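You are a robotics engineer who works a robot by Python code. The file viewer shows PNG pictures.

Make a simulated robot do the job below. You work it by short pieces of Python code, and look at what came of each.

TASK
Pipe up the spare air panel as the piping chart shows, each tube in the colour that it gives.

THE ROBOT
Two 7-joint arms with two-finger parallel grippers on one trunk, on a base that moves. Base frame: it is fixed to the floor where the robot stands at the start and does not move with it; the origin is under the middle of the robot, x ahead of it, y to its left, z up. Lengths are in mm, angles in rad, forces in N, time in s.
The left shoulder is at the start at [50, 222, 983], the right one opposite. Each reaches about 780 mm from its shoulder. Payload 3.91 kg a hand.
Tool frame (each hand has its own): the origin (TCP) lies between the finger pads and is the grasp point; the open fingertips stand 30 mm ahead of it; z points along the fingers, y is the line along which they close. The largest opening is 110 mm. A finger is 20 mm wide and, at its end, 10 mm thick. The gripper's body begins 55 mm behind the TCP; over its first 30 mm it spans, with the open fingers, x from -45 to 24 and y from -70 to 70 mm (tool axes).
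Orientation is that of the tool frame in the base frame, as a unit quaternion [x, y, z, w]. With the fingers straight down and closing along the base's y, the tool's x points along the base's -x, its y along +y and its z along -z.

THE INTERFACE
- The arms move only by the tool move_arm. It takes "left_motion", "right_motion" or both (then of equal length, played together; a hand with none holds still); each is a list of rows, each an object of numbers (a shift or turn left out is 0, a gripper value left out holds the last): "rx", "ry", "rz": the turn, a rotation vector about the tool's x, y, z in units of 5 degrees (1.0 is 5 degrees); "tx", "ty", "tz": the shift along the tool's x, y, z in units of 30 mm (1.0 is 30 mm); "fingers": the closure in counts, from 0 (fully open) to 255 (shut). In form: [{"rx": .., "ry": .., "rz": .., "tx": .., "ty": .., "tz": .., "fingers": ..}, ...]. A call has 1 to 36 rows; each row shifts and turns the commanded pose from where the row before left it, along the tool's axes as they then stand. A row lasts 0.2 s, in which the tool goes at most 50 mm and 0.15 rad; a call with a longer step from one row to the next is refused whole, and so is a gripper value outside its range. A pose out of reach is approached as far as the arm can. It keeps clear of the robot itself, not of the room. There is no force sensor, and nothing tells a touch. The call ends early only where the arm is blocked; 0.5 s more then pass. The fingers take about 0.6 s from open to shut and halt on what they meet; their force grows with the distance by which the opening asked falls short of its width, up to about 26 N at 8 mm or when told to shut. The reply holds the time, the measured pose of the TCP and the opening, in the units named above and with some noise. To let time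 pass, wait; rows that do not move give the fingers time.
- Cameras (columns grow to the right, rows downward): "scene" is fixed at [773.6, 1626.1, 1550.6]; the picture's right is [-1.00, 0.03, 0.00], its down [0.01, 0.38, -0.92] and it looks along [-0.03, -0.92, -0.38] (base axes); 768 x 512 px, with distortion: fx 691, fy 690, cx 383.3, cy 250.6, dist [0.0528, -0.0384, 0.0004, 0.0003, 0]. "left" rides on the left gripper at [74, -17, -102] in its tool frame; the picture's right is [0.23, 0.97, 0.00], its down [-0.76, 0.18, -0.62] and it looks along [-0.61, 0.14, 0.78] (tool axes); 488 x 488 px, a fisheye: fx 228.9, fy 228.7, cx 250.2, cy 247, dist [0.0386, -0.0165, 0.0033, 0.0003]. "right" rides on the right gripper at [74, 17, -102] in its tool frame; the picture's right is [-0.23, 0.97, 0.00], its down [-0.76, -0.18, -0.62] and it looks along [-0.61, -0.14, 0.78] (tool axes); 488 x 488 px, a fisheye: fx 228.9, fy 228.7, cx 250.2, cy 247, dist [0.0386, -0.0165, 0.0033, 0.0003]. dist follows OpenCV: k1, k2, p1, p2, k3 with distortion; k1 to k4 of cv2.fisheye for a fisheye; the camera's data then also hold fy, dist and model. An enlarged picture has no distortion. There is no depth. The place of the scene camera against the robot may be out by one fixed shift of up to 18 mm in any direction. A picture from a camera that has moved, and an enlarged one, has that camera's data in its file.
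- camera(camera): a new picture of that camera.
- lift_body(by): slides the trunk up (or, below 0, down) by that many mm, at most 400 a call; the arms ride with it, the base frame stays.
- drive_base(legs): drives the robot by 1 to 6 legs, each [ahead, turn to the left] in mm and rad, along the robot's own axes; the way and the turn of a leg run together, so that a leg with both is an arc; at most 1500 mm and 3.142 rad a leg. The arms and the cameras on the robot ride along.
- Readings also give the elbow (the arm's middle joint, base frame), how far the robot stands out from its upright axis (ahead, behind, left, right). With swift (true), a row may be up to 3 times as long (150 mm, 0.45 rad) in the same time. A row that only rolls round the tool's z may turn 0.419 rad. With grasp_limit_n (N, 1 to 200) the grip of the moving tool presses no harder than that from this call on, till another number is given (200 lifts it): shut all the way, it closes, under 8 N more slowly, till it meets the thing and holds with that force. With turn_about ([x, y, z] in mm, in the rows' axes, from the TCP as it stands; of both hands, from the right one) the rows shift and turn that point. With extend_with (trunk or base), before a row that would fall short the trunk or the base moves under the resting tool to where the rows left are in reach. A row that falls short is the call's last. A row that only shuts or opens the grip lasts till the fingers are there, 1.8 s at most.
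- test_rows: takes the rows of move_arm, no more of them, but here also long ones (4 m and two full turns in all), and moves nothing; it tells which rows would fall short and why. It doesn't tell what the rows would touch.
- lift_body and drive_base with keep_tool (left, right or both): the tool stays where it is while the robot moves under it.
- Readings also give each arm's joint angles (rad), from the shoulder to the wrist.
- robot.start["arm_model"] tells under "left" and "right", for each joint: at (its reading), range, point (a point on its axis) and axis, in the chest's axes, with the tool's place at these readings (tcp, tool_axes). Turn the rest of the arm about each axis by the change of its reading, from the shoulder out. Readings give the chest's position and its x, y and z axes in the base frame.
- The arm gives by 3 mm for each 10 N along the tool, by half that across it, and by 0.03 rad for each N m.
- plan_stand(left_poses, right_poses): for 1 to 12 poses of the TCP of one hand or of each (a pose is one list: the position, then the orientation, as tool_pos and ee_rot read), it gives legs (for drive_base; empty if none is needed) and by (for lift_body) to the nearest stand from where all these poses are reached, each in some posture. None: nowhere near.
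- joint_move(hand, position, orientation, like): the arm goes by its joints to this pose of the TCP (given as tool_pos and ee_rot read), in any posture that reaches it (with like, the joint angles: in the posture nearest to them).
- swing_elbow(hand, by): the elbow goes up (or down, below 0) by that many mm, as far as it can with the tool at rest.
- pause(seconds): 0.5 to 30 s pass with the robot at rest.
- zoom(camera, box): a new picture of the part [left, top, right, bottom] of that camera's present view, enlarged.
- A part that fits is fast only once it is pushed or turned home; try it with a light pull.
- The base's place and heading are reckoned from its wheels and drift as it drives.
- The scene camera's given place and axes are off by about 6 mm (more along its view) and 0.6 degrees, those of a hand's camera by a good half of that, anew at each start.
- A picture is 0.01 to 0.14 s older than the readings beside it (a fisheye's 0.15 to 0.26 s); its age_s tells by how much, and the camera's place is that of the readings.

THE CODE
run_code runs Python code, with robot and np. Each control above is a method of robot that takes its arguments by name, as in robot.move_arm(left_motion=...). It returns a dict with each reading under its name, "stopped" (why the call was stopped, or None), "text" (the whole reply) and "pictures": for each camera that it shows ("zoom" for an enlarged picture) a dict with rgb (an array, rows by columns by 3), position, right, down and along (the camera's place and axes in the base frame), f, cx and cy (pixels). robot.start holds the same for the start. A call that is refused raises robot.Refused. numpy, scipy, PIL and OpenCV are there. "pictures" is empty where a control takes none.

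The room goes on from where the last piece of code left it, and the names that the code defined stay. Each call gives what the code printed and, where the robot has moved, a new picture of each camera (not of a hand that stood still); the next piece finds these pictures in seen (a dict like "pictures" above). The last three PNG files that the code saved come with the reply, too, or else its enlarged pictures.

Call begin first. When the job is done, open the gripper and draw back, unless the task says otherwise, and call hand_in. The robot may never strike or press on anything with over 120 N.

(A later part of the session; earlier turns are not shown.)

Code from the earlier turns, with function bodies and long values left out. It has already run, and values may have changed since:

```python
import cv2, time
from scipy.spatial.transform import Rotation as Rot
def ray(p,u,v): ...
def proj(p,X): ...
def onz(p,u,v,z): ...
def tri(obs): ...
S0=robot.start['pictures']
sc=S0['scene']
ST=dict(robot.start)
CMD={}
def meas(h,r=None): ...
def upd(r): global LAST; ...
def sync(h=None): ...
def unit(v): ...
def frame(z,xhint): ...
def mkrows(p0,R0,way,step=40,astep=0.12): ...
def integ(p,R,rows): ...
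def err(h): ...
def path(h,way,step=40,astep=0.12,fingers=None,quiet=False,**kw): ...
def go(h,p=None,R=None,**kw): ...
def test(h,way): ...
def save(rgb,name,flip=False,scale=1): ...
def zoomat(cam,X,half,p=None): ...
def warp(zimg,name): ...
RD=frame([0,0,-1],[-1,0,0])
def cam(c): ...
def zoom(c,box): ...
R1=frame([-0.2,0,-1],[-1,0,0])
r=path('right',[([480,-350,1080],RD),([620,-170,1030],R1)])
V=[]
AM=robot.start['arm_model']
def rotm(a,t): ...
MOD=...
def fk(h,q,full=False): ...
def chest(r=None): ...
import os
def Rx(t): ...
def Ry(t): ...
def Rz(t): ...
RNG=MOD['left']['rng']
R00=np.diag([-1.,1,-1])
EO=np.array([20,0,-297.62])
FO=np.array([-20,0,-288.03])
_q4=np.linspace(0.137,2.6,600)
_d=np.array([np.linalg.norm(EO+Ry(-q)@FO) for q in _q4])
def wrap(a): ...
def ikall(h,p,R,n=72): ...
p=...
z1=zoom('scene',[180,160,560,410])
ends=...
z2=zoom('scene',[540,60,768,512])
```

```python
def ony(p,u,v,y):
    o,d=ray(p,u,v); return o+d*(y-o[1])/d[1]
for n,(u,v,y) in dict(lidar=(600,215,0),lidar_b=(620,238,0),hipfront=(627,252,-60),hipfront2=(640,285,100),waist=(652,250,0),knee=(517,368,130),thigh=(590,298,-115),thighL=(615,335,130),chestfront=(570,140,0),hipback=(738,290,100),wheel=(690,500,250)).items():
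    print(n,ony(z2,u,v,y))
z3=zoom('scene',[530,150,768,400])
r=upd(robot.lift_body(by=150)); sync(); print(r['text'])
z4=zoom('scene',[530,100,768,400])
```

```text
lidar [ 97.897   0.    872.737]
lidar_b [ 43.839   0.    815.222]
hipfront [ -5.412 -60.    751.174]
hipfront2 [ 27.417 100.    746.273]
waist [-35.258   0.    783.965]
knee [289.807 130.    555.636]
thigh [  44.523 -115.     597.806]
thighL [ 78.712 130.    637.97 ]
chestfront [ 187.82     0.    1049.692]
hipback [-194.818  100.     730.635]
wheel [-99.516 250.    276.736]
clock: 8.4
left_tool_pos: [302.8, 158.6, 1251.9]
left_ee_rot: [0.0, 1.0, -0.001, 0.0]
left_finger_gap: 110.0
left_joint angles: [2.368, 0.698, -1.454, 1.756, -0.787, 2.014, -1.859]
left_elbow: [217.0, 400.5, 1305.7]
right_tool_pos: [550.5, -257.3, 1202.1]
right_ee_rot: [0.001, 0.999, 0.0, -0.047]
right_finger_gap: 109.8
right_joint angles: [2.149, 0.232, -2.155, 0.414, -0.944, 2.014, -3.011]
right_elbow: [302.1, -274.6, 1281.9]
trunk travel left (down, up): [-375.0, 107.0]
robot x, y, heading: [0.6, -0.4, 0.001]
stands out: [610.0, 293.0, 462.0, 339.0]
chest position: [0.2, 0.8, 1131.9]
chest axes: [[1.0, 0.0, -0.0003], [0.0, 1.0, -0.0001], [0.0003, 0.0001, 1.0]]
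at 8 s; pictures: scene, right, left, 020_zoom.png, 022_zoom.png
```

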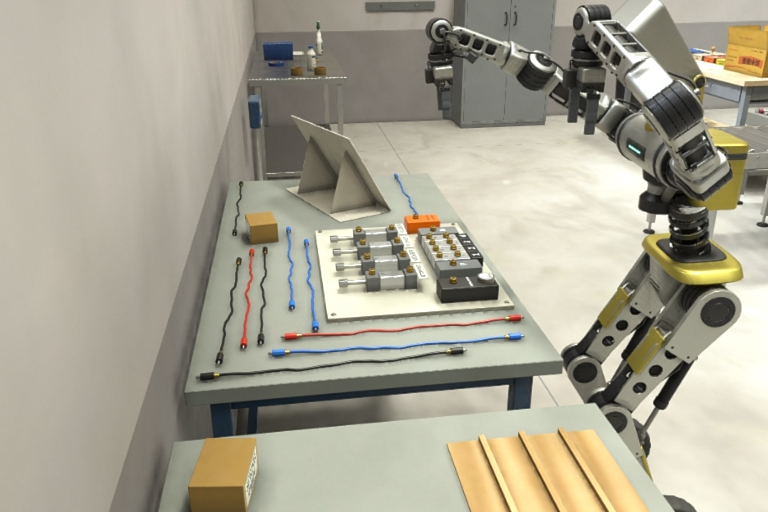

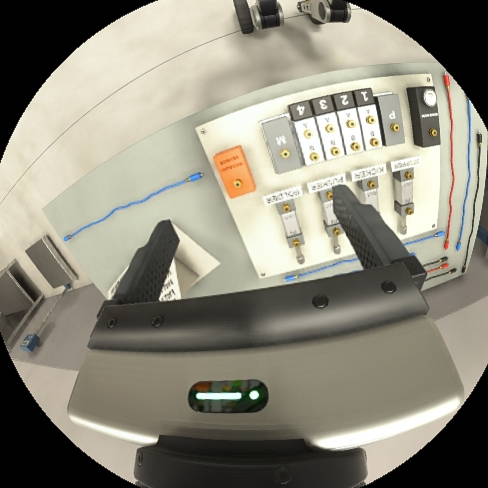

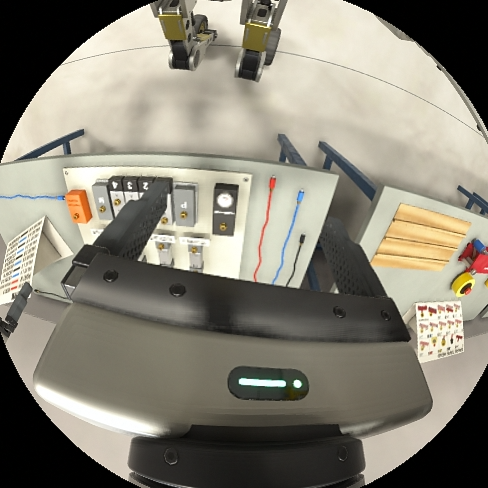

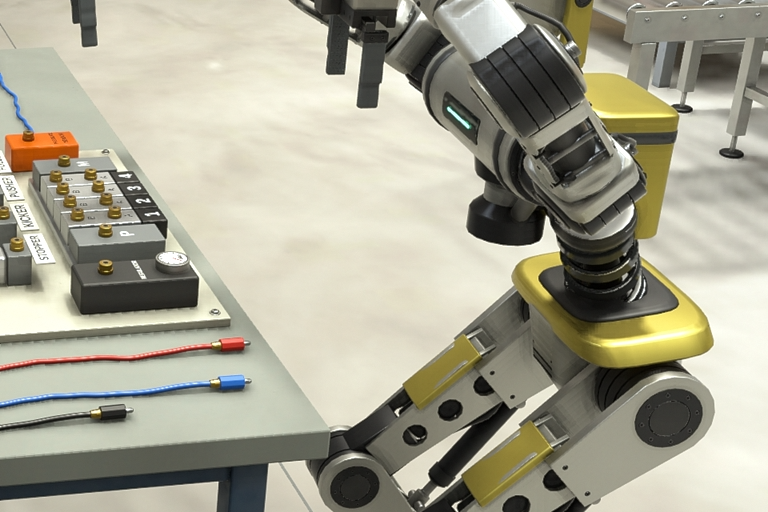

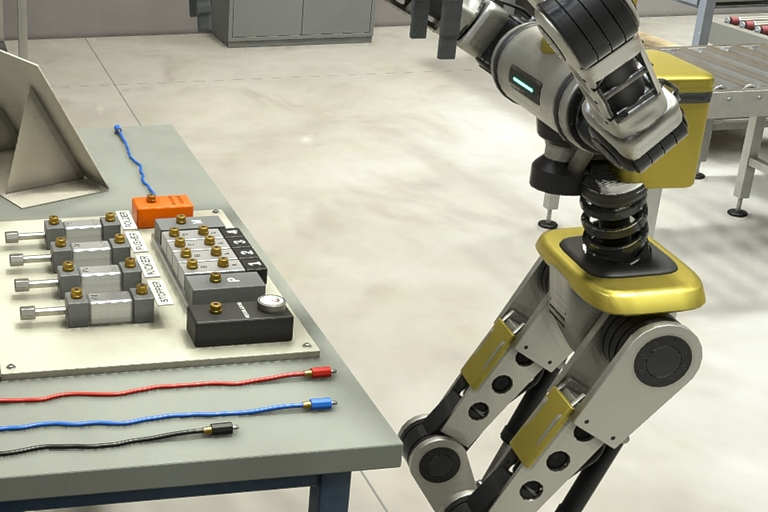

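```python
def path(h,way,step=40,astep=0.12,fingers=None,quiet=False,check=True,**kw):
    rows,p,R=mkrows(*CMD[h],way,step,astep)
    if fingers is not None: rows[0]['fingers']=fingers
    if check:
        t=robot.test_rows(**{h+'_motion':rows if len(rows)<=36 else mkrows(*CMD[h],[w[:2] for w in way],100,0.25)[0]})['text']
        if 'every row is in reach' not in t: raise RuntimeError('not reachable: '+t)
    for i in range(0,len(rows),36):
        r=upd(robot.move_arm(**{h+'_motion':rows[i:i+36]},**kw))
        odd=[k for k in r if k not in BASEKEYS and 'joints allow' not in k]
        if r['stopped'] or odd:
            print('STOPPED',r['stopped'],{k:r[k] for k in odd}); sync(h); raise RuntimeError('move ended early')
    CMD[h]=(p,R)
    if not quiet: rep(h)
    return r
BASEKEYS=set(robot.start.keys())
def rep(h):
    e=err(h); print(h,'at',meas(h)[0],'err',e[0],e[1].round(2),'gap',ST[h+'_finger_gap'],'q',ST[h+'_joint angles'],'cz',ST['chest position'][2])
def tochest(p,R,ch=None):
    c,C=ch or chest(); return C.T@(np.array(p,float)-c),C.T@R
def post(h,p,R,ch=None,near=None,w=0.1):
    Q,mg,E=ikall(h,*tochest(p,R,ch))
    if not len(Q): return None,-1,None
    near=np.array(ST[h+'_joint angles']) if near is None else near
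    s=1 if h=='left' else -1
    sc_=np.minimum(mg,0.5)-w*np.linalg.norm(Q-near,axis=1)-0.004*np.maximum(0,230-s*E[:,1])
    i=np.argmax(sc_); return Q[i],mg[i],E[i]
def jm(h,p,R,like=None,**kw):
    if like is None:
        like,m,e=post(h,p,R,**kw); assert like is not None,'no posture'
    r=upd(robot.joint_move(hand=h,position=[float(x) for x in p],orientation=[float(x) for x in Rot.from_matrix(R).as_quat()],like=[float(x) for x in like]))
    if r['stopped']: print('STOPPED',r['stopped'])
    CMD[h]=(np.array(p,float),R); rep(h); sync(h); return r
R2=frame([0.3,0.1,-1],[-1,0,0])
for h,p in [('right',[400,-200,1100]),('left',[400,200,1100])]:
    print(post(h,p,R2))
jm('right',[400,-200,1100],R2)
r=upd(robot.drive_base(legs=[[0,-0.43],[207,0],[0,0.54]])); sync(); print(r['text'])
```

```text
(array([ 2.451,  0.947, -2.062,  2.08 , -1.227,  1.335, -2.096]), np.float64(0.43310366263917155), array([ 177.202, -453.374,  139.125]))
(array([ 2.376,  0.842, -1.969,  2.07 , -1.316,  1.501, -2.029]), np.float64(0.4436358887341494), array([202.486, 431.929, 147.443]))
right at [ 400.  -199.6 1100.1] err [0.  0.4 0.1] [-0.14  0.17 -0.1 ] gap 109.8 q [2.426, 0.948, -2.033, 2.079, -1.236, 1.349, -2.087] cz 1133.7
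clock: 16.3
left_tool_pos: [471.0, 108.7, 1252.4]
left_ee_rot: [-0.06, 0.998, -0.001, 0.0]
left_finger_gap: 110.0
left_joint angles: [2.367, 0.7, -1.45, 1.758, -0.787, 2.012, -1.857]
left_elbow: [358.8, 336.6, 1306.1]
right_tool_pos: [612.1, -236.1, 1099.9]
right_ee_rot: [-0.051, 0.987, 0.056, 0.141]
right_finger_gap: 109.8
right_joint angles: [2.423, 0.949, -2.032, 2.079, -1.237, 1.351, -2.087]
right_elbow: [421.5, -514.8, 1270.9]
trunk travel left (down, up): [-375.0, 108.0]
robot x, y, heading: [190.6, -84.6, 0.121]
stands out: [427.0, 293.0, 462.0, 522.0]
chest position: [190.9, -85.3, 1132.6]
chest axes: [[0.9929, 0.1185, 0.0], [-0.1185, 0.9929, 0.0003], [0.0, -0.0003, 1.0]]
at 16 s; pictures: scene, right, left
```

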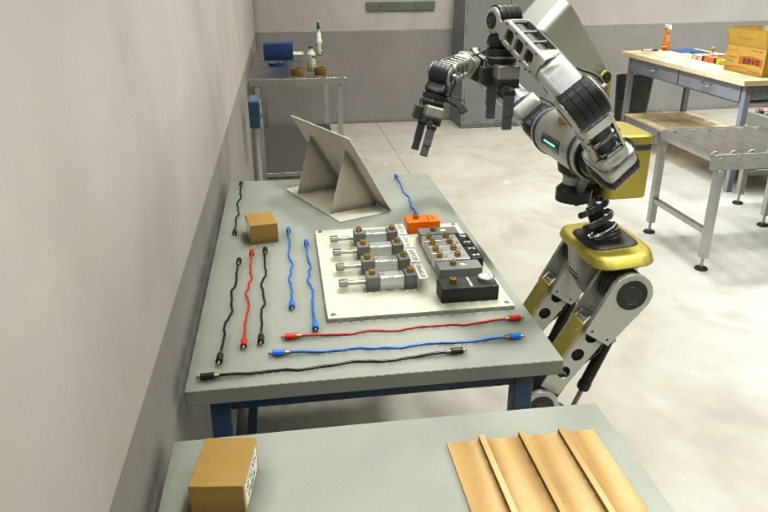

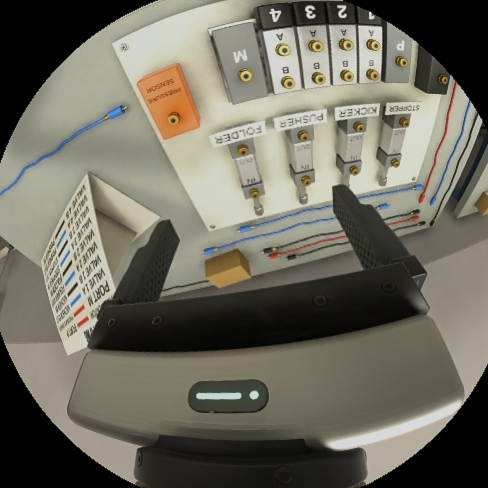

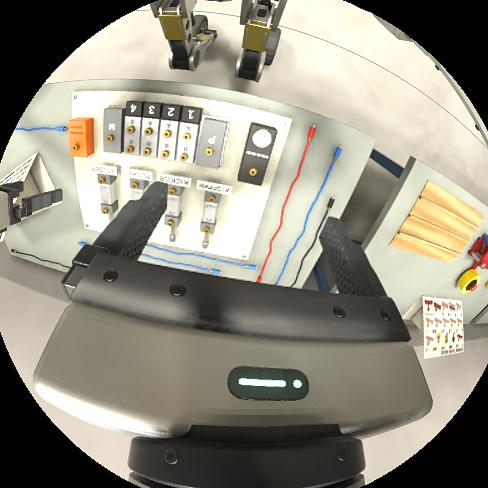

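```python
pr=seen['right'];pl=seen['left']
pix=dict(SEN=(174,120),M=(246,76),A4=(284,50),A3=(315,47),A2=(345,45),A1=(372,45),B4=(288,82),B3=(319,79),B2=(348,77),B1=(374,75),P=(402,62),REG=(444,79),FO=(243,150),FI=(254,194),PO=(303,136),PI=(305,181),KO=(359,127),KI=(355,170),SO=(405,122),SI=(395,163))
PORT={k:onz(pr,*v,855) for k,v in pix.items()}
for k,v in PORT.items(): print(k,v,proj(pl,v))
a=zoomat('right',PORT['B3'],40,pr); save(a['rgb'],'a.png',True,2)
b=zoomat('right',onz(pr,117,110,808),25,pr); save(b['rgb'],'b.png',True,2)
c=zoom('scene',[440,260,540,345]); save(c['rgb'],'c.png')
```

```text
SEN [ 624.471 -307.229  855.   ] [ 75.573 148.64 ]
M [ 581.912 -199.545  855.   ] [110.59  139.594]
A4 [ 550.02  -146.708  855.   ] [131.399 130.789]
A3 [ 546.119 -103.831  855.   ] [148.384 132.929]
A2 [540.57  -58.906 855.   ] [167.198 135.06 ]
A1 [535.362 -14.072 855.   ] [186.717 137.857]
B4 [ 596.641 -142.917  855.   ] [130.228 149.955]
B3 [593.869 -96.946 855.   ] [147.77  153.092]
B2 [589.871 -50.246 855.   ] [166.529 156.266]
B1 [583.391  -4.155 855.   ] [185.979 158.834]
P [554.32   47.696 855.   ] [211.125 153.44 ]
REG [566.689 159.739 855.   ] [256.734 173.707]
FO [ 697.946 -217.457  855.   ] [102.225 180.831]
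FI [ 794.108 -208.66   855.   ] [105.021 211.869]
PO [ 687.571 -119.083  855.   ] [135.144 185.912]
PI [ 782.835 -110.267  855.   ] [135.736 217.396]
KO [677.245 -16.998 855.   ] [173.162 192.638]
KI [771.15   -5.562 855.   ] [171.734 224.099]
SO [665.713  85.296 855.   ] [213.787 200.163]
SI [761.691  93.129 855.   ] [207.466 231.354]
at 16 s; pictures: a.png, b.png, c.png
```

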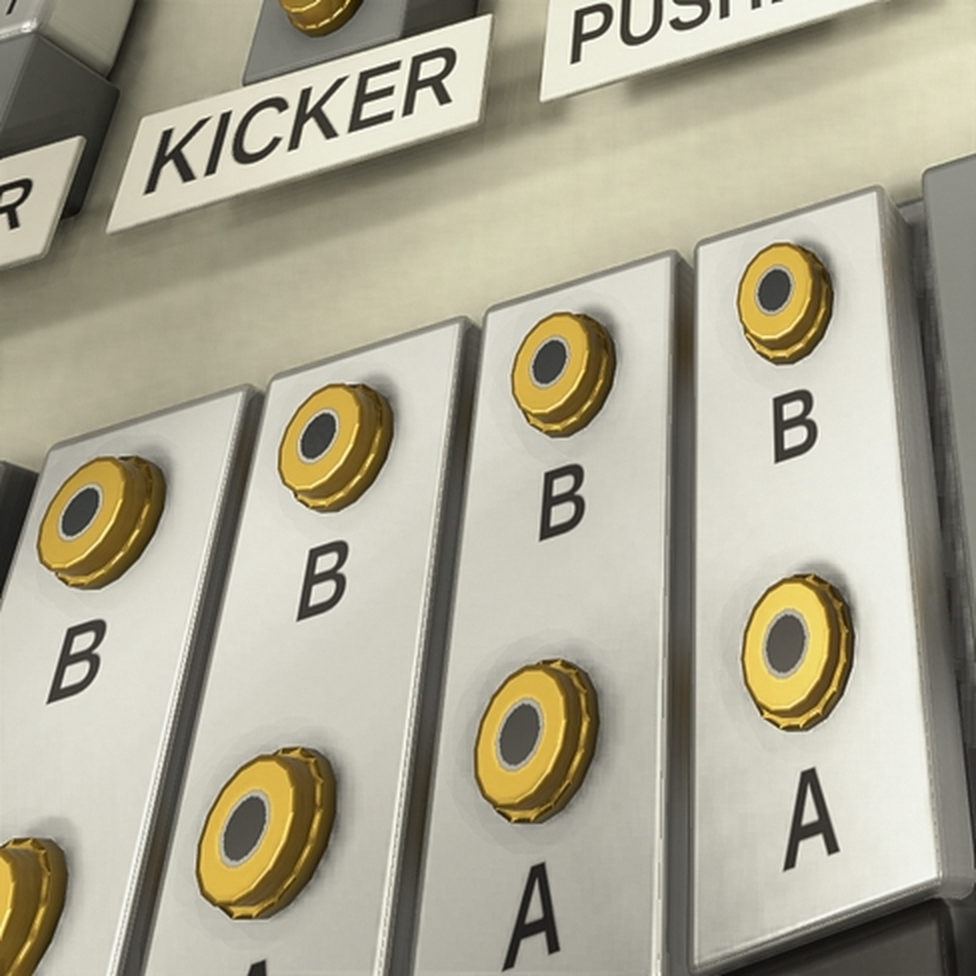

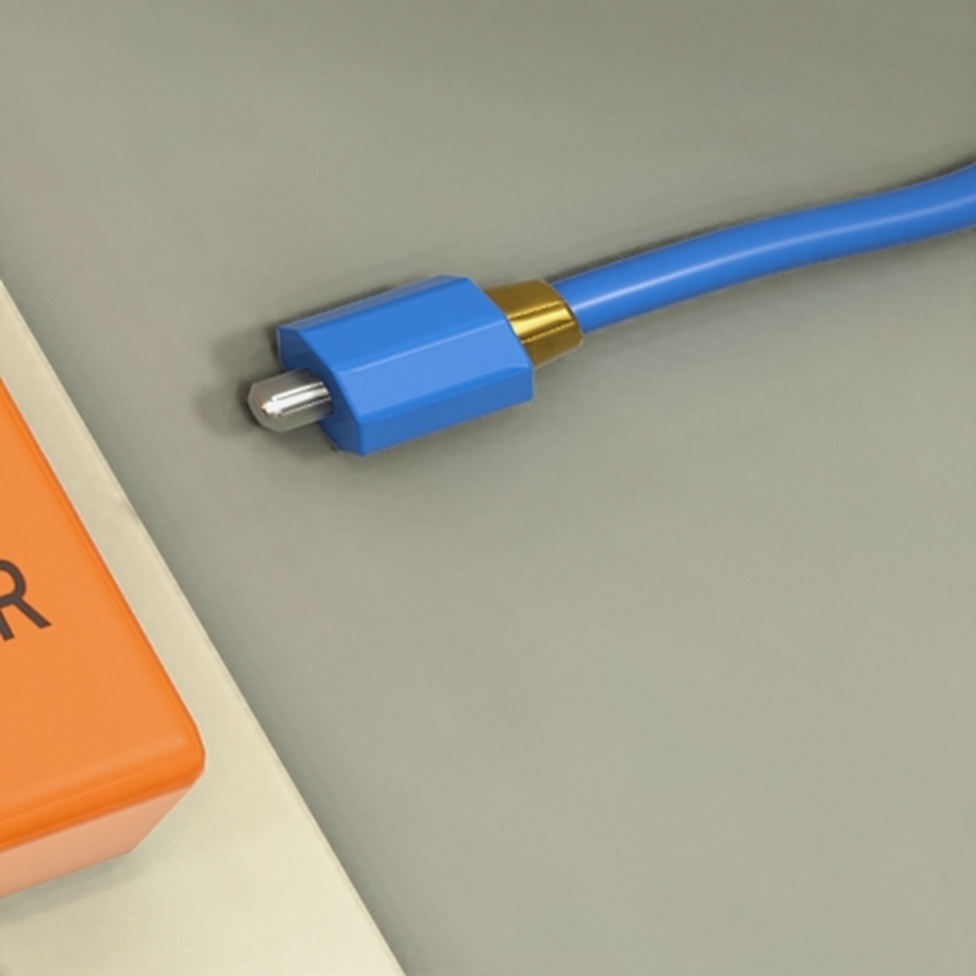

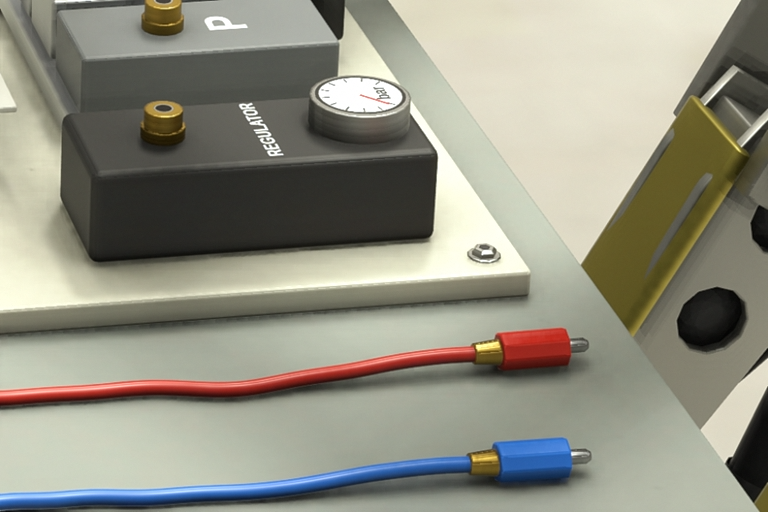

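```python
def axes(p): return np.column_stack([p['right'],p['down'],p['along']])
def avgpose(h,rs):
    P=np.mean([r[h+'_tool_pos'] for r in rs],0); R=Rot.from_quat([r[h+'_ee_rot'] for r in rs]).mean().as_matrix(); return P,R
t0=time.time()
NOM={}
for h in ['left','right']:
    ts=[];Rs=[]
    for i in range(5):
        r=robot.camera(camera=h);p=r['pictures'][h];
        if i==0: print(r.keys())
        P,R=meas(h,r) if h+'_tool_pos' in r else meas(h)
        ts.append(R.T@(p['position']-P));Rs.append(R.T@axes(p))
    print(np.array(ts)); NOM[h]=(np.mean(ts,0),Rot.from_matrix(Rs).mean().as_matrix());print(NOM[h][1])
print(time.time()-t0)
print(axes(a),axes(pr),a['f'],a['cx'],a['cy'],a['position'],pr['position'])
t0=time.time()
rs=[robot.pause(seconds=0.5) for i in range(6)]
print(np.array([r['right_tool_pos']+r['right_ee_rot'] for r in rs]),time.time()-t0)
```

```text
dict_keys(['stopped', 'text', 'taken', 'pictures'])
[[  75.478  -17.085 -102.357]
 [  75.478  -17.085 -102.357]
 [  75.478  -17.085 -102.357]
 [  75.478  -17.085 -102.357]
 [  75.478  -17.085 -102.357]]
[[ 0.227 -0.761 -0.608]
 [ 0.974  0.177  0.143]
 [-0.001 -0.624  0.781]]
dict_keys(['stopped', 'text', 'taken', 'pictures'])
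[[  72.964   15.848 -102.212]
 [  72.964   15.848 -102.212]
 [  72.964   15.848 -102.212]
 [  72.964   15.848 -102.212]
 [  72.964   15.848 -102.212]]
[[-0.225 -0.763 -0.605]
 [ 0.974 -0.178 -0.138]
 [-0.002 -0.621  0.784]]
8.514142036437988
[[ 0.101  0.58   0.808]
 [ 0.982 -0.189  0.013]
 [ 0.16   0.792 -0.589]] [[ 0.101  0.58   0.808]
 [ 0.982 -0.189  0.013]
 [ 0.16   0.792 -0.589]] 637.0 -31.7 887.8 [ 512.7 -239.4 1178.2] [ 512.7 -239.4 1178.2]
[[ 611.5   -235.1   1099.9     -0.052    0.987    0.056    0.14 ]
 [ 611.5   -235.1   1099.9     -0.052    0.987    0.056    0.14 ]
 [ 611.5   -235.1   1099.9     -0.052    0.987    0.056    0.14 ]
 [ 611.5   -235.1   1099.9     -0.052    0.987    0.056    0.14 ]
 [ 611.5   -235.2   1099.9     -0.052    0.987    0.056    0.14 ]
 [ 611.5   -235.2   1099.9     -0.052    0.987    0.056    0.14 ]] 1.4528582096099854
at 19 s; pictures: scene
```

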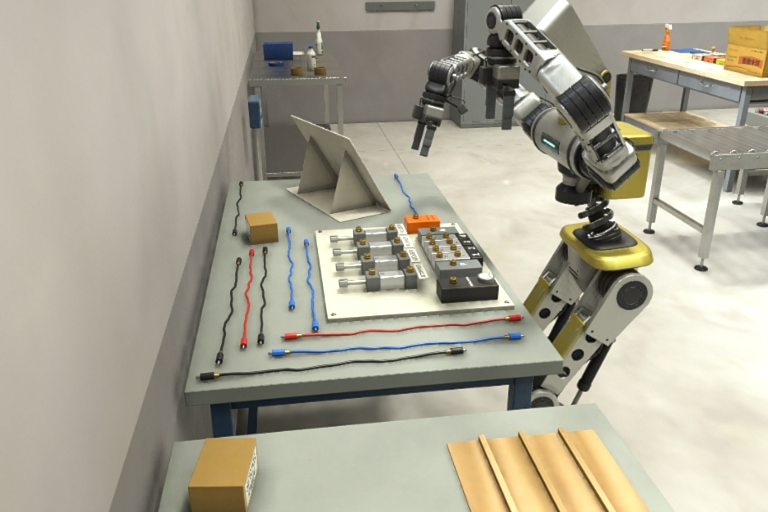

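```python
def still(t=0.5): return upd(robot.pause(seconds=t))
still(); sync()
for h in ['left','right']:
    p=cam(h);P,R=meas(h);print(R.T@(p['position']-P)); print(R.T@axes(p))
CAL={c:np.zeros(6) for c in ['left','right','scene']}
def fix(p,c):
    """picture with the calibrated camera pose"""
    q=dict(p);raw=p.get('raw') or (np.array(p['position'],float),axes(p));U,s_,Vt=np.linalg.svd(raw[1]);A=U@Vt
    d=CAL[c];q['raw']=raw;q['cam']=c;q['position']=raw[0]+A@d[:3];A=A@Rot.from_rotvec(d[3:]).as_matrix()
    q['right'],q['down'],q['along']=A.T;return q
def cam(c): return fix(robot.camera(camera=c)['pictures'][c],c)
def zoom(c,box): return fix(robot.zoom(camera=c,box=[int(x) for x in box])['pictures']['zoom'],c)
def zoomat(c,X,half,p=None):
    p=p or cam(c)
    u,v=proj(p,X); W,H=p['rgb'].shape[1],p['rgb'].shape[0]
    hu=half*W/H
    l=int(np.clip(u-hu,0,W-2*hu)); t=int(np.clip(v-half,0,H-2*half))
    return zoom(c,[l,t,l+2*hu,t+2*half])
def projN(p,X):
    c=(np.asarray(X,float)-p['position'])@axes(p); m=p.get('model'); fx=p['f']; fy=p.get('fy',fx)
    if m=='fisheye':
        r=np.hypot(c[...,0],c[...,1])+1e-9; t=np.arctan2(r,c[...,2]); k=p['dist']
        s=t*(1+k[0]*t**2+k[1]*t**4+k[2]*t**6+k[3]*t**8)/r; x=c[...,0]*s;y=c[...,1]*s
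    else:
        z=np.where(c[...,2]>1,c[...,2],np.nan);x=c[...,0]/z;y=c[...,1]/z
        if m=='radial':
            k1,k2,p1,p2,k3=p['dist']; r2=x*x+y*y; s=1+k1*r2+k2*r2*r2+k3*r2**3
            x,y=x*s+2*p1*x*y+p2*(r2+2*x*x),y*s+p1*(r2+2*y*y)+2*p2*x*y
    return np.stack([p['cx']+fx*x,p['cy']+fy*y],-1)
def rect(p,X,e1,e2,w,hh,res):
    a=(np.arange(int(2*w*res)+1)/res-w);b=(np.arange(int(2*hh*res)+1)/res-hh)
    G=np.array(X,float)+a[None,:,None]*np.array(e1,float)+b[:,None,None]*np.array(e2,float)
    uv=np.nan_to_num(projN(p,G),nan=-100).astype(np.float32)
    return cv2.remap(p['rgb'],uv[...,0],uv[...,1],cv2.INTER_LINEAR,borderValue=(255,0,255))
_yy,_xx=np.mgrid[-48:49,-48:49]/6.;_rr=np.hypot(_xx,_yy)
_K=((_rr>4.4)&(_rr<7)).astype(np.float32);_K/=_K.sum();_K2=(_rr<2.8).astype(np.float32);_K2/=_K2.sum()
def findhole(p,X,search=10,dbg=None):
    w=search+9;im=rect(p,X,[1,0,0],[0,1,0],w,w,6);f=im.astype(np.float32)
    brass=np.clip(((f[...,0]+f[...,1])/2-f[...,2])/(f.max(2)+10)/0.4,0,1)*(f[...,1]>0.55*f[...,0])
    bad=((f[...,0]>240)&(f[...,1]<20)).astype(np.float32)
    s=cv2.filter2D(brass,-1,_K)-cv2.filter2D(brass,-1,_K2)-5*cv2.filter2D(bad,-1,_K2)
    m=54;s[:m]=s[-m:]=-1;s[:,:m]=s[:,-m:]=-1
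    j,i=np.unravel_index(np.argmax(s),s.shape);sc_=s[j,i]
    if sc_<0.72: return None
    ci,cj=float(i),float(j)
    for it in range(3):
        yy,xx=np.mgrid[0:im.shape[0],0:im.shape[1]];rr=np.hypot(xx-ci,yy-cj)/6
        wgt=np.clip((0.75-brass)/0.5,0,1)*(rr<5.4)
        if wgt.sum()<50: return None
        ci=(wgt*xx).sum()/wgt.sum();cj=(wgt*yy).sum()/wgt.sum()
    rad=np.sqrt(wgt.sum()/np.pi)/6
    if not 2.8<rad<4.8: return None
    Xn=np.array(X,float)+[ci/6-w,cj/6-w,0]
    if dbg is not None:
        c=im[int(cj)-54:int(cj)+54,int(ci)-54:int(ci)+54].copy()
        if c.shape[:2]==(108,108): cv2.circle(c,(54,54),int(rad*6),(255,0,0),1);dbg.append(c)
    return Xn,proj(p,Xn),sc_,rad
def montage(ims,n,name):
    if not ims: return
    h_,w_=ims[0].shape[:2];rows=(len(ims)+n-1)//n;M=np.zeros((rows*h_,n*w_,3),np.uint8)
    for k,im in enumerate(ims): M[k//n*h_:(k//n+1)*h_,k%n*w_:(k%n+1)*w_]=im
    save(M,name)
def hidden(c,uv):
    u,v=uv
    if c=='scene': return False
    if np.hypot(u-250,v-247)>255 or not(8<u<480 and 8<v<480): return True
    edge=(308-(u-95)*0.16) if c=='right' else (250+(u-90)*0.15)
    return v>edge-8
OBS=[]
def survey(c,names=None,half=42,search=12,store=True,dbg=None):
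    p=cam(c);todo=[k for k in (names or PORT) if not hidden(c,proj(p,PORT[k]))];out={}
    while todo:
        uv0=proj(p,PORT[todo[0]]);grp=[k for k in todo if np.abs(proj(p,PORT[k])-uv0).max()<half*1.1]
        uvs=np.array([proj(p,PORT[k]) for k in grp]);cen=(uvs.min(0)+uvs.max(0))/2
        o,d=ray(p,*cen);z=zoomat(c,o+300*d,half,p)
        got=[]
        for k in todo:
            uv=projN(z,PORT[k]);H,W=z['rgb'].shape[:2]
            if not(20<uv[0]<W-20 and 20<uv[1]<H-20): continue
            f=findhole(z,PORT[k],search,dbg)
            if f:
                o,d=ray(z,*f[1]);out[k]=f[0];got.append(k)
                if store: OBS.append(dict(c=c,k=k,raw=z['raw'],d=axes(z).T@d,rad=f[3]))
        first=todo[0];todo=[k for k in todo if k not in got and k!=first]
    return out
dbg=[];t0=time.time()
o1=survey('right',dbg=dbg);o2=survey('left',half=36,dbg=dbg);o3=survey('scene',half=42,search=22,dbg=dbg)
print(len(o1),len(o2),len(o3),time.time()-t0)
for k in PORT: print(k,o1.get(k),o2.get(k),o3.get(k))
montage(dbg,10,'m.png')
```

```text
[  75.379  -17.096 -102.257]
[[ 0.228 -0.761 -0.607]
 [ 0.974  0.177  0.143]
 [-0.001 -0.624  0.782]]
[  72.514   15.545 -101.914]
[[-0.227 -0.762 -0.607]
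 [ 0.974 -0.179 -0.139]
 [-0.002 -0.623  0.783]]
11 14 0 66.17360663414001
SEN [ 625.565 -306.988  855.   ] None None
M [ 582.404 -197.89   855.   ] [ 580.91  -203.178  855.   ] None
A4 [ 550.549 -144.289  855.   ] [ 549.566 -150.6    855.   ] None
A3 [545.432 -98.03  855.   ] [ 544.489 -105.117  855.   ] None
A2 None [539.376 -59.77  855.   ] None
A1 None [534.283 -14.424 855.   ] None
B4 [ 599.7   -138.881  855.   ] None None
B3 [594.596 -92.699 855.   ] None None
B2 [589.462 -46.57  855.   ] [587.783 -54.347 855.   ] None
B1 [584.327  -0.278 855.   ] [582.682  -8.991 855.   ] None
P [554.491  53.801 855.   ] [553.194  43.729 855.   ] None
REG None [566.511 152.298 855.   ] None
FO [ 703.206 -215.502  855.   ] None None
FI None None None
PO [ 691.905 -113.254  855.   ] [ 688.913 -119.653  855.   ] None
PI None None None
KO None [677.809 -18.786 855.   ] None
KI None [773.602  -8.157 855.   ] None
SO None [666.463  81.88  855.   ] None
SI None [762.238  92.609 855.   ] None
at 20 s; pictures: scene, m.png
```

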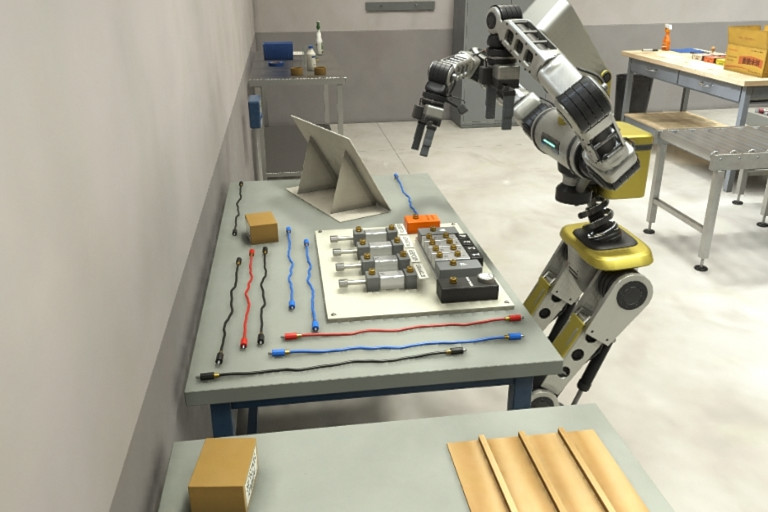

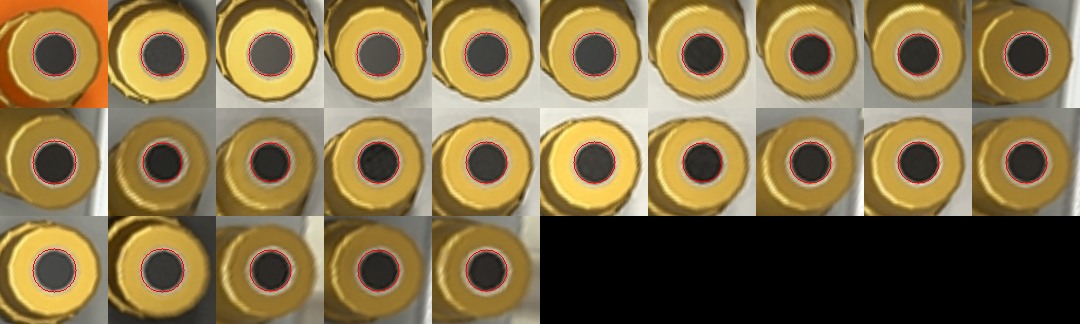

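```python
TH=0.11;U=np.array([np.cos(TH),np.sin(TH),0]);Vv=np.array([-np.sin(TH),np.cos(TH),0]);EZ=np.array([0,0,1.]);O0=np.array([421.,0,0])
def T(u,v,z): return O0+u*U+v*Vv+z*EZ
def uvz(X): d=np.array(X,float)-O0; return np.array([d@U,d@Vv,d[2]])
def ori(az,tilt):
    a=np.radians(az)+TH;t=np.radians(tilt);d=np.array([np.cos(a),np.sin(a),0])
    return frame(np.sin(t)*d-np.cos(t)*EZ,-np.cos(t)*d-np.sin(t)*EZ)
for k in PORT:
    if k in o1 and k in o2: PORT[k]=(o1[k]+o2[k])/2
    elif k in o1: PORT[k]=o1[k]
    elif k in o2: PORT[k]=o2[k]
print({k:uvz(v).round(0).tolist() for k,v in PORT.items()})
jm('left',T(60,330,1120),ori(0,20))
views=[(T(200,-190,1000),ori(0,0)),(T(300,-150,1000),ori(0,20)),(T(250,-120,980),ori(60,25)),(T(230,0,980),ori(40,5)),(T(170,-200,980),ori(-35,15))]
for p,R in views: print(post('right',p,R)[:2])
print(test('right',views))
```

```text
{'SEN': [170.0, -328.0, 855.0], 'M': [138.0, -217.0, 855.0], 'A4': [112.0, -161.0, 855.0], 'A3': [112.0, -115.0, 855.0], 'A2': [111.0, -72.0, 855.0], 'A1': [111.0, -27.0, 855.0], 'B4': [162.0, -158.0, 855.0], 'B3': [162.0, -111.0, 855.0], 'B2': [161.0, -69.0, 855.0], 'B1': [161.0, -22.0, 855.0], 'P': [137.0, 34.0, 855.0], 'REG': [161.0, 135.0, 855.0], 'FO': [257.0, -245.0, 855.0], 'FI': [348.0, -248.0, 855.0], 'PO': [255.0, -145.0, 855.0], 'PI': [348.0, -149.0, 855.0], 'KO': [253.0, -47.0, 855.0], 'KI': [350.0, -47.0, 855.0], 'SO': [253.0, 54.0, 855.0], 'SI': [349.0, 55.0, 855.0]}
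left at [ 443.5  335.  1119.4] err [-0.911  0.408 -0.6  ] [0.03 0.04 0.11] gap 110.0 q [1.012, 1.819, -0.421, 2.206, -1.26, 1.656, -2.63] cz 1131.0
(array([ 2.102,  0.57 , -2.064,  1.778, -1.164,  1.317, -2.088]), np.float64(0.5021031423433517))
(array([ 1.998,  0.413, -2.012,  1.569, -1.493,  1.166, -2.009]), np.float64(0.5540307158254065))
(array([ 1.944,  0.583, -1.989,  1.751,  1.831, -0.886,  0.037]), np.float64(0.5766189346943447))
(array([ 1.693,  0.069, -1.61 ,  1.325, -1.492,  1.497, -2.575]), np.float64(0.42653161532949824))
(array([ 2.103,  0.597, -2.057,  2.064, -1.502,  1.334, -1.145]), np.float64(0.4491151759762384))
right hand would fall short: row 5 (row 5: joint 7 at its end (1 is at the shoulder); short by 3.0 mm and 0.052 rad; another posture of the arm reaches the last pose; with extend_with the robot looks for a place from which the rows are in reach)
at 23 s; pictures: scene, left
```

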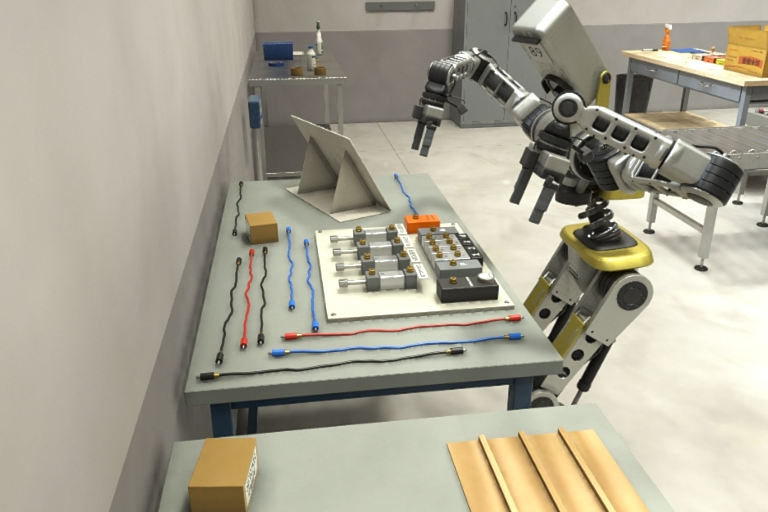

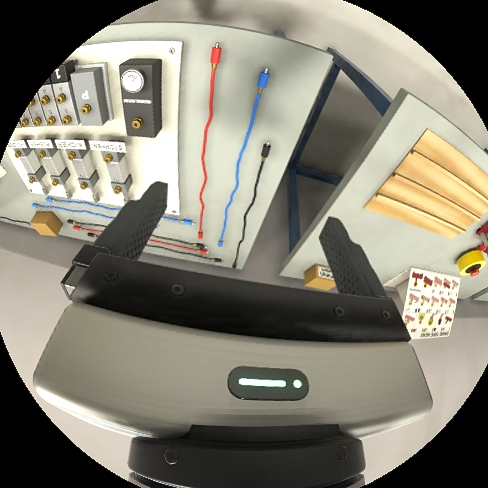

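```python
MOUNT={'left':[],'right':[]}
def logmount(h):
    p=robot.camera(camera=h)['pictures'][h];P,R=meas(h);c,C=chest();pf,Rf=fk(h,ST[h+'_joint angles'])
    MOUNT[h].append((R.T@(p['position']-P),R.T@axes(p),CMD[h][1].T@(p['position']-CMD[h][0]),CMD[h][1].T@axes(p)))
    print('mount',MOUNT[h][-1][0],'vs cmd',MOUNT[h][-1][2])
views=[(T(200,-190,1000),ori(0,0)),(T(300,-150,1000),ori(0,20)),(T(250,-120,980),ori(30,25)),(T(230,0,980),ori(20,5)),(T(170,-200,980),ori(-45,15))]
t0=time.time()
for p,R in views:
    go('right',p,R);still();logmount('right');o=survey('right',half=55,search=10);print(list(o),time.time()-t0)
```

```text
right at [ 640.2 -167.1 1001.8] err [-0.449 -0.204  1.8  ] [ 0.01 -0.23  0.12] gap 109.8 q [2.11, 0.565, -2.075, 1.773, -1.159, 1.311, -2.098] cz 1132.3
mount [  73.199   16.516 -103.397] vs cmd [  73.873   16.606 -104.5  ]
['A4', 'B4', 'A3', 'A2', 'A1', 'B3', 'B2', 'B1', 'P', 'FO', 'PO', 'PI'] 19.947164058685303
right at [ 734.1 -116.1 1003.1] err [-1.554  0.06   3.1  ] [ 0.22 -0.06  0.37] gap 109.8 q [2.058, 0.389, -2.094, 1.571, -1.429, 1.103, -2.021] cz 1132.9
mount [  71.599   16.18  -100.879] vs cmd [  71.884   15.999 -104.593]
['FO', 'PO', 'PI', 'KO'] 34.83039331436157
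right at [683.2 -91.7 980.8] err [0.538 0.13  0.8  ] [-0.14 -0.08 -0.06] gap 109.8 q [2.044, 0.494, -2.086, 1.841, -1.567, 0.894, -2.307] cz 1131.7
mount [  73.32    17.882 -101.982] vs cmd [  72.527   18.024 -102.229]
['B4', 'B3', 'B2', 'B1', 'P', 'PI'] 56.08049201965332
right at [651.8  26.5 982.9] err [2.19  1.251 2.9  ] [0.08 0.19 0.08] gap 109.8 q [1.939, 0.0, -1.955, 1.307, -1.164, 1.265, -2.292] cz 1134.1
mount [  75.131   16.87  -100.868] vs cmd [  72.379   16.404 -103.703]
['B3', 'B1', 'REG', 'KI', 'SO'] 74.54919362068176
right at [ 613.4 -181.1  981.8] err [ 1.472 -0.971  1.8  ] [ 0.23  0.17 -0.17] gap 109.8 q [2.25, 0.489, -2.239, 2.026, -1.365, 1.204, -1.023] cz 1132.0
mount [  73.773   17.286 -101.247] vs cmd [  71.071   17.777 -102.797]
['M', 'B4', 'A3', 'B3', 'B2', 'PO'] 89.37630462646484
at 34 s; pictures: scene, right, 176_zoom.png, 177_zoom.png, 178_zoom.png
```

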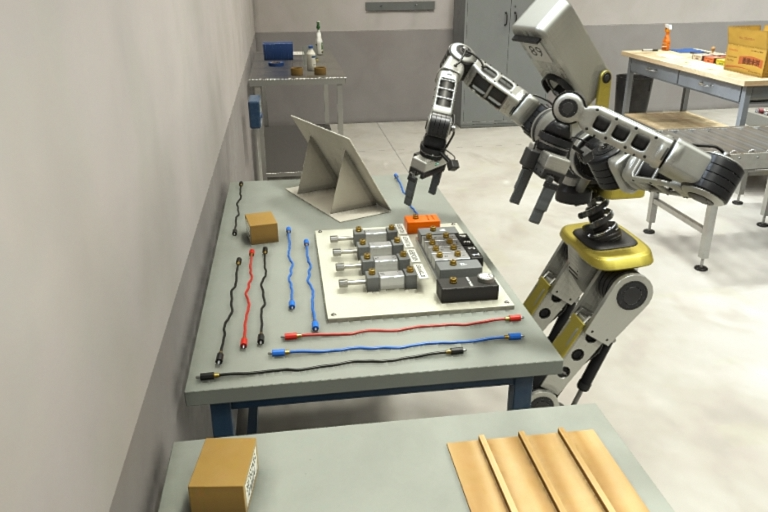

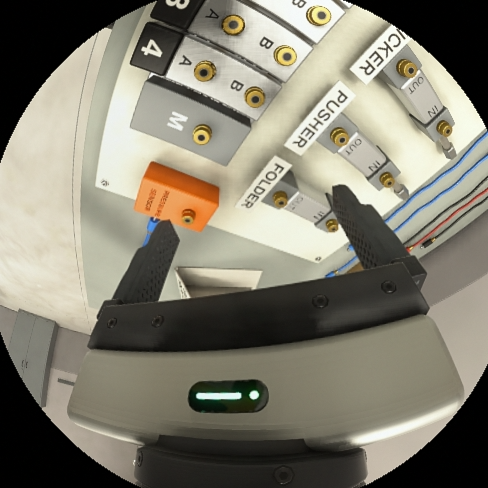

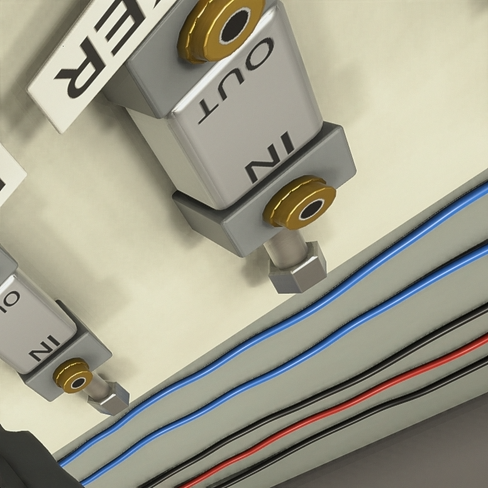

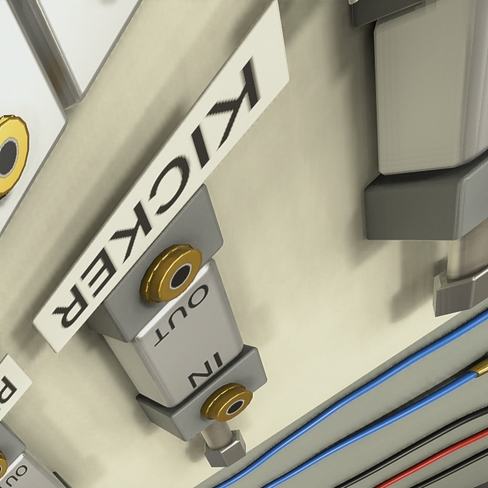

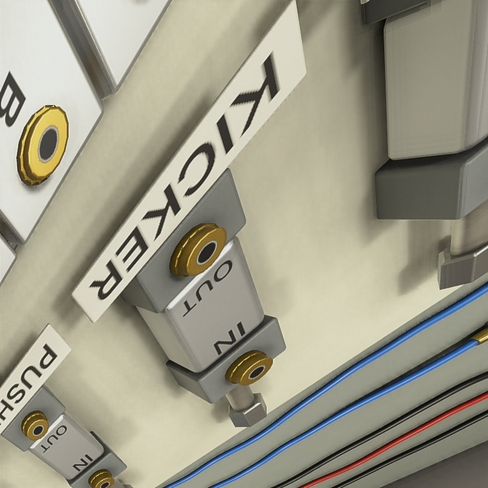

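```python
from scipy.optimize import least_squares
def BA(obs,sp=1.0,sr=0.002,verbose=True):
    names=sorted({o['k'] for o in obs});vk=lambda o:(o['c'],)+tuple(np.round(o['raw'][0],0))
    views=sorted({vk(o) for o in obs});cams=['left','right','scene']
    ki=np.array([names.index(o['k']) for o in obs]);vi=np.array([views.index(vk(o)) for o in obs]);ci=np.array([cams.index(o['c']) for o in obs])
    P0=np.array([o['raw'][0] for o in obs]);A0=Rot.from_matrix(np.array([o['raw'][1] for o in obs])).as_matrix();D=np.array([o['d'] for o in obs])
    X0=np.array([PORT[k] for k in names]);n=len(names)
    def un(x): return x[:3*n].reshape(n,3),x[3*n:3*n+18].reshape(3,6),x[3*n+18:].reshape(-1,6)
    def res(x,raw=False):
        X,C,Vw=un(x);d=C[ci]+Vw[vi]
        pos=P0+np.einsum('nij,nj->ni',A0,d[:,:3]);A=A0@Rot.from_rotvec(d[:,3:]).as_matrix()
        c=np.einsum('nji,nj->ni',A,X[ki]-pos);dist=np.linalg.norm(c,axis=1,keepdims=True);e=c-D*dist
        if raw: return np.linalg.norm(e,axis=1)
        return np.concatenate([(e/(0.08+0.0004*dist)).ravel(),(C/np.array([[4]*3+[.008]*3]*2+[[15]*3+[.012]*3])).ravel(),(Vw/([sp]*3+[sr]*3)).ravel(),((X-X0)/30).ravel()])
    s=least_squares(res,np.concatenate([X0.ravel(),np.zeros(18+6*len(views))]),loss='soft_l1',x_scale='jac')
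    X,C,Vw=un(s.x);e=res(s.x,True)
    if verbose:
        print('rms',np.sqrt((e**2).mean()),'max',e.max());print(C[:,:3],np.degrees(C[:,3:]))
        for v,w in zip(views,Vw): print(v[0],w[:3].round(2),np.degrees(w[3:]).round(2))
        for k,x in zip(names,X): print(k,uvz(x).round(2),(ki==names.index(k)).sum())
    return dict(zip(names,X)),dict(zip(cams,C))
X_,C_=BA(OBS)
```

```text
rms 0.04021961483573852 max 0.09631612124643141
[[-0.094  2.904 -1.546]
 [-0.359 -1.412 -1.359]
 [-0.    -0.     0.   ]] [[ 0.045  0.026  0.05 ]
 [-0.217  0.031 -0.096]
 [ 0.    -0.     0.   ]]
left [-0.01  0.15 -0.09] [0. 0. 0.]
right [ 0.1  -0.12 -0.25] [-0.01 -0.03  0.02]
right [0.   0.22 0.05] [-0.01  0.    0.01]
right [0.12 0.04 1.22] [-0.03  0.01 -0.02]
right [0.27 0.4  0.02] [-0.03  0.   -0.01]
right [-0.84 -0.14  0.03] [ 0.02  0.02 -0.02]
right [ 0.14 -0.5  -1.01] [ 0.04 -0.01  0.01]
A1 [110.4  -24.93 863.73] 2
A2 [110.43 -70.07 863.64] 2
A3 [ 110.45 -115.23  863.65] 4
A4 [ 110.52 -160.41  863.6 ] 3
B1 [158.52 -24.96 863.68] 5
B2 [158.59 -70.03 863.5 ] 5
B3 [ 158.62 -115.19  863.52] 5
B4 [ 158.67 -160.38  863.56] 4
FO [ 251.04 -245.54  863.35] 3
KI [346.43 -44.91 863.05] 2
KO [250.96 -44.93 863.36] 2
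M [ 135.68 -215.6   863.37] 3
P [135.35  30.16 863.76] 4
PI [ 346.16 -145.19  863.47] 3
PO [ 251.03 -145.23  863.28] 5
REG [160.35 135.4  863.47] 2
SEN [ 168.75 -328.02  854.82] 1
SI [351.21  54.94 856.33] 1
SO [250.64  55.28 863.78] 2
at 34 s; pictures: none, as the robot has not moved
```

```python
for k in X_: PORT[k]=X_[k].copy()
PORT['SEN']=T(165,-326,863.5);PORT['SI']=T(346.2,55.3,863.5);PORT['FI']=T(346.2,-245.5,863.5)
CAL.update(C_)
t0=time.time()
o=survey('right',half=55,search=8);print(list(o))
for p,R in [(T(260,-290,1000),ori(-60,0)),(T(330,-230,990),ori(-20,10)),(T(250,-170,990),ori(10,35)),(T(300,-30,1000),ori(0,10)),(T(200,-250,1030),ori(0,-10))]:
    try: go('right',p,R)
    except RuntimeError as e: print(e);continue
    still();logmount('right');o=survey('right',half=55,search=8);print(list(o),time.time()-t0)
go('right',T(60,-480,1100),ori(0,20))
```

```text
['M', 'B4', 'A3', 'B3', 'B2']
right at [ 712.  -258.5 1000.5] err [0.736 1.205 0.5  ] [-0.05  0.15 -0.05] gap 109.8 q [2.086, 0.686, -2.155, 1.524, -1.161, 1.367, -1.407] cz 1132.5
mount [  72.747   17.665 -102.784] vs cmd [  73.177   19.308 -103.2  ]
['A4', 'FI', 'PO', 'PI'] 22.26431369781494
right at [ 773.1 -192.1  992.6] err [-1.155  0.283  2.6  ] [0.05 0.29 0.33] gap 109.8 q [1.967, 0.447, -2.086, 1.297, -1.285, 1.286, -2.04] cz 1132.2
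mount [  74.396   17.99  -101.189] vs cmd [  75.295   17.639 -104.259]
['FO', 'PI'] 30.13789701461792
right at [ 687.8 -141.5  989.1] err [-0.351  0.028 -0.9  ] [-0.07 -0.16  0.06] gap 109.8 q [2.108, 0.611, -2.155, 2.037, -1.939, 0.956, -1.738] cz 1132.2
mount [  74.166   16.703 -101.352] vs cmd [  75.145   16.361 -100.594]
['PO'] 39.97410774230957
right at [721.9   2.7 999. ] err [-0.58  -0.415 -1.   ] [0.12 0.13 0.15] gap 109.8 q [1.895, 0.007, -1.937, 1.094, -1.258, 1.325, -2.115] cz 1133.0
mount [  72.948   16.474 -101.45 ] vs cmd [  73.841   15.473 -100.245]
['B2', 'PO', 'KO', 'KI', 'SO'] 52.61619782447815
right at [ 648.5 -226.9 1030. ] err [ 1.264 -0.367  0.   ] [ 0.09 -0.    0.02] gap 109.8 q [2.063, 0.695, -1.981, 1.635, -1.072, 1.588, -2.293] cz 1132.7
mount [  72.777   16.61  -101.804] vs cmd [  71.633   16.136 -101.706]
['A4', 'A3', 'B3', 'B4', 'B2', 'FO'] 68.26341223716736
right at [ 534.  -471.1 1099.7] err [ 0.669 -0.588 -0.3  ] [0.28 0.05 0.04] gap 109.8 q [2.459, 1.78, -1.752, 2.176, -1.459, 1.916, -2.704] cz 1132.8
at 47 s; pictures: scene, right, 255_zoom.png, 256_zoom.png, 257_zoom.png
```

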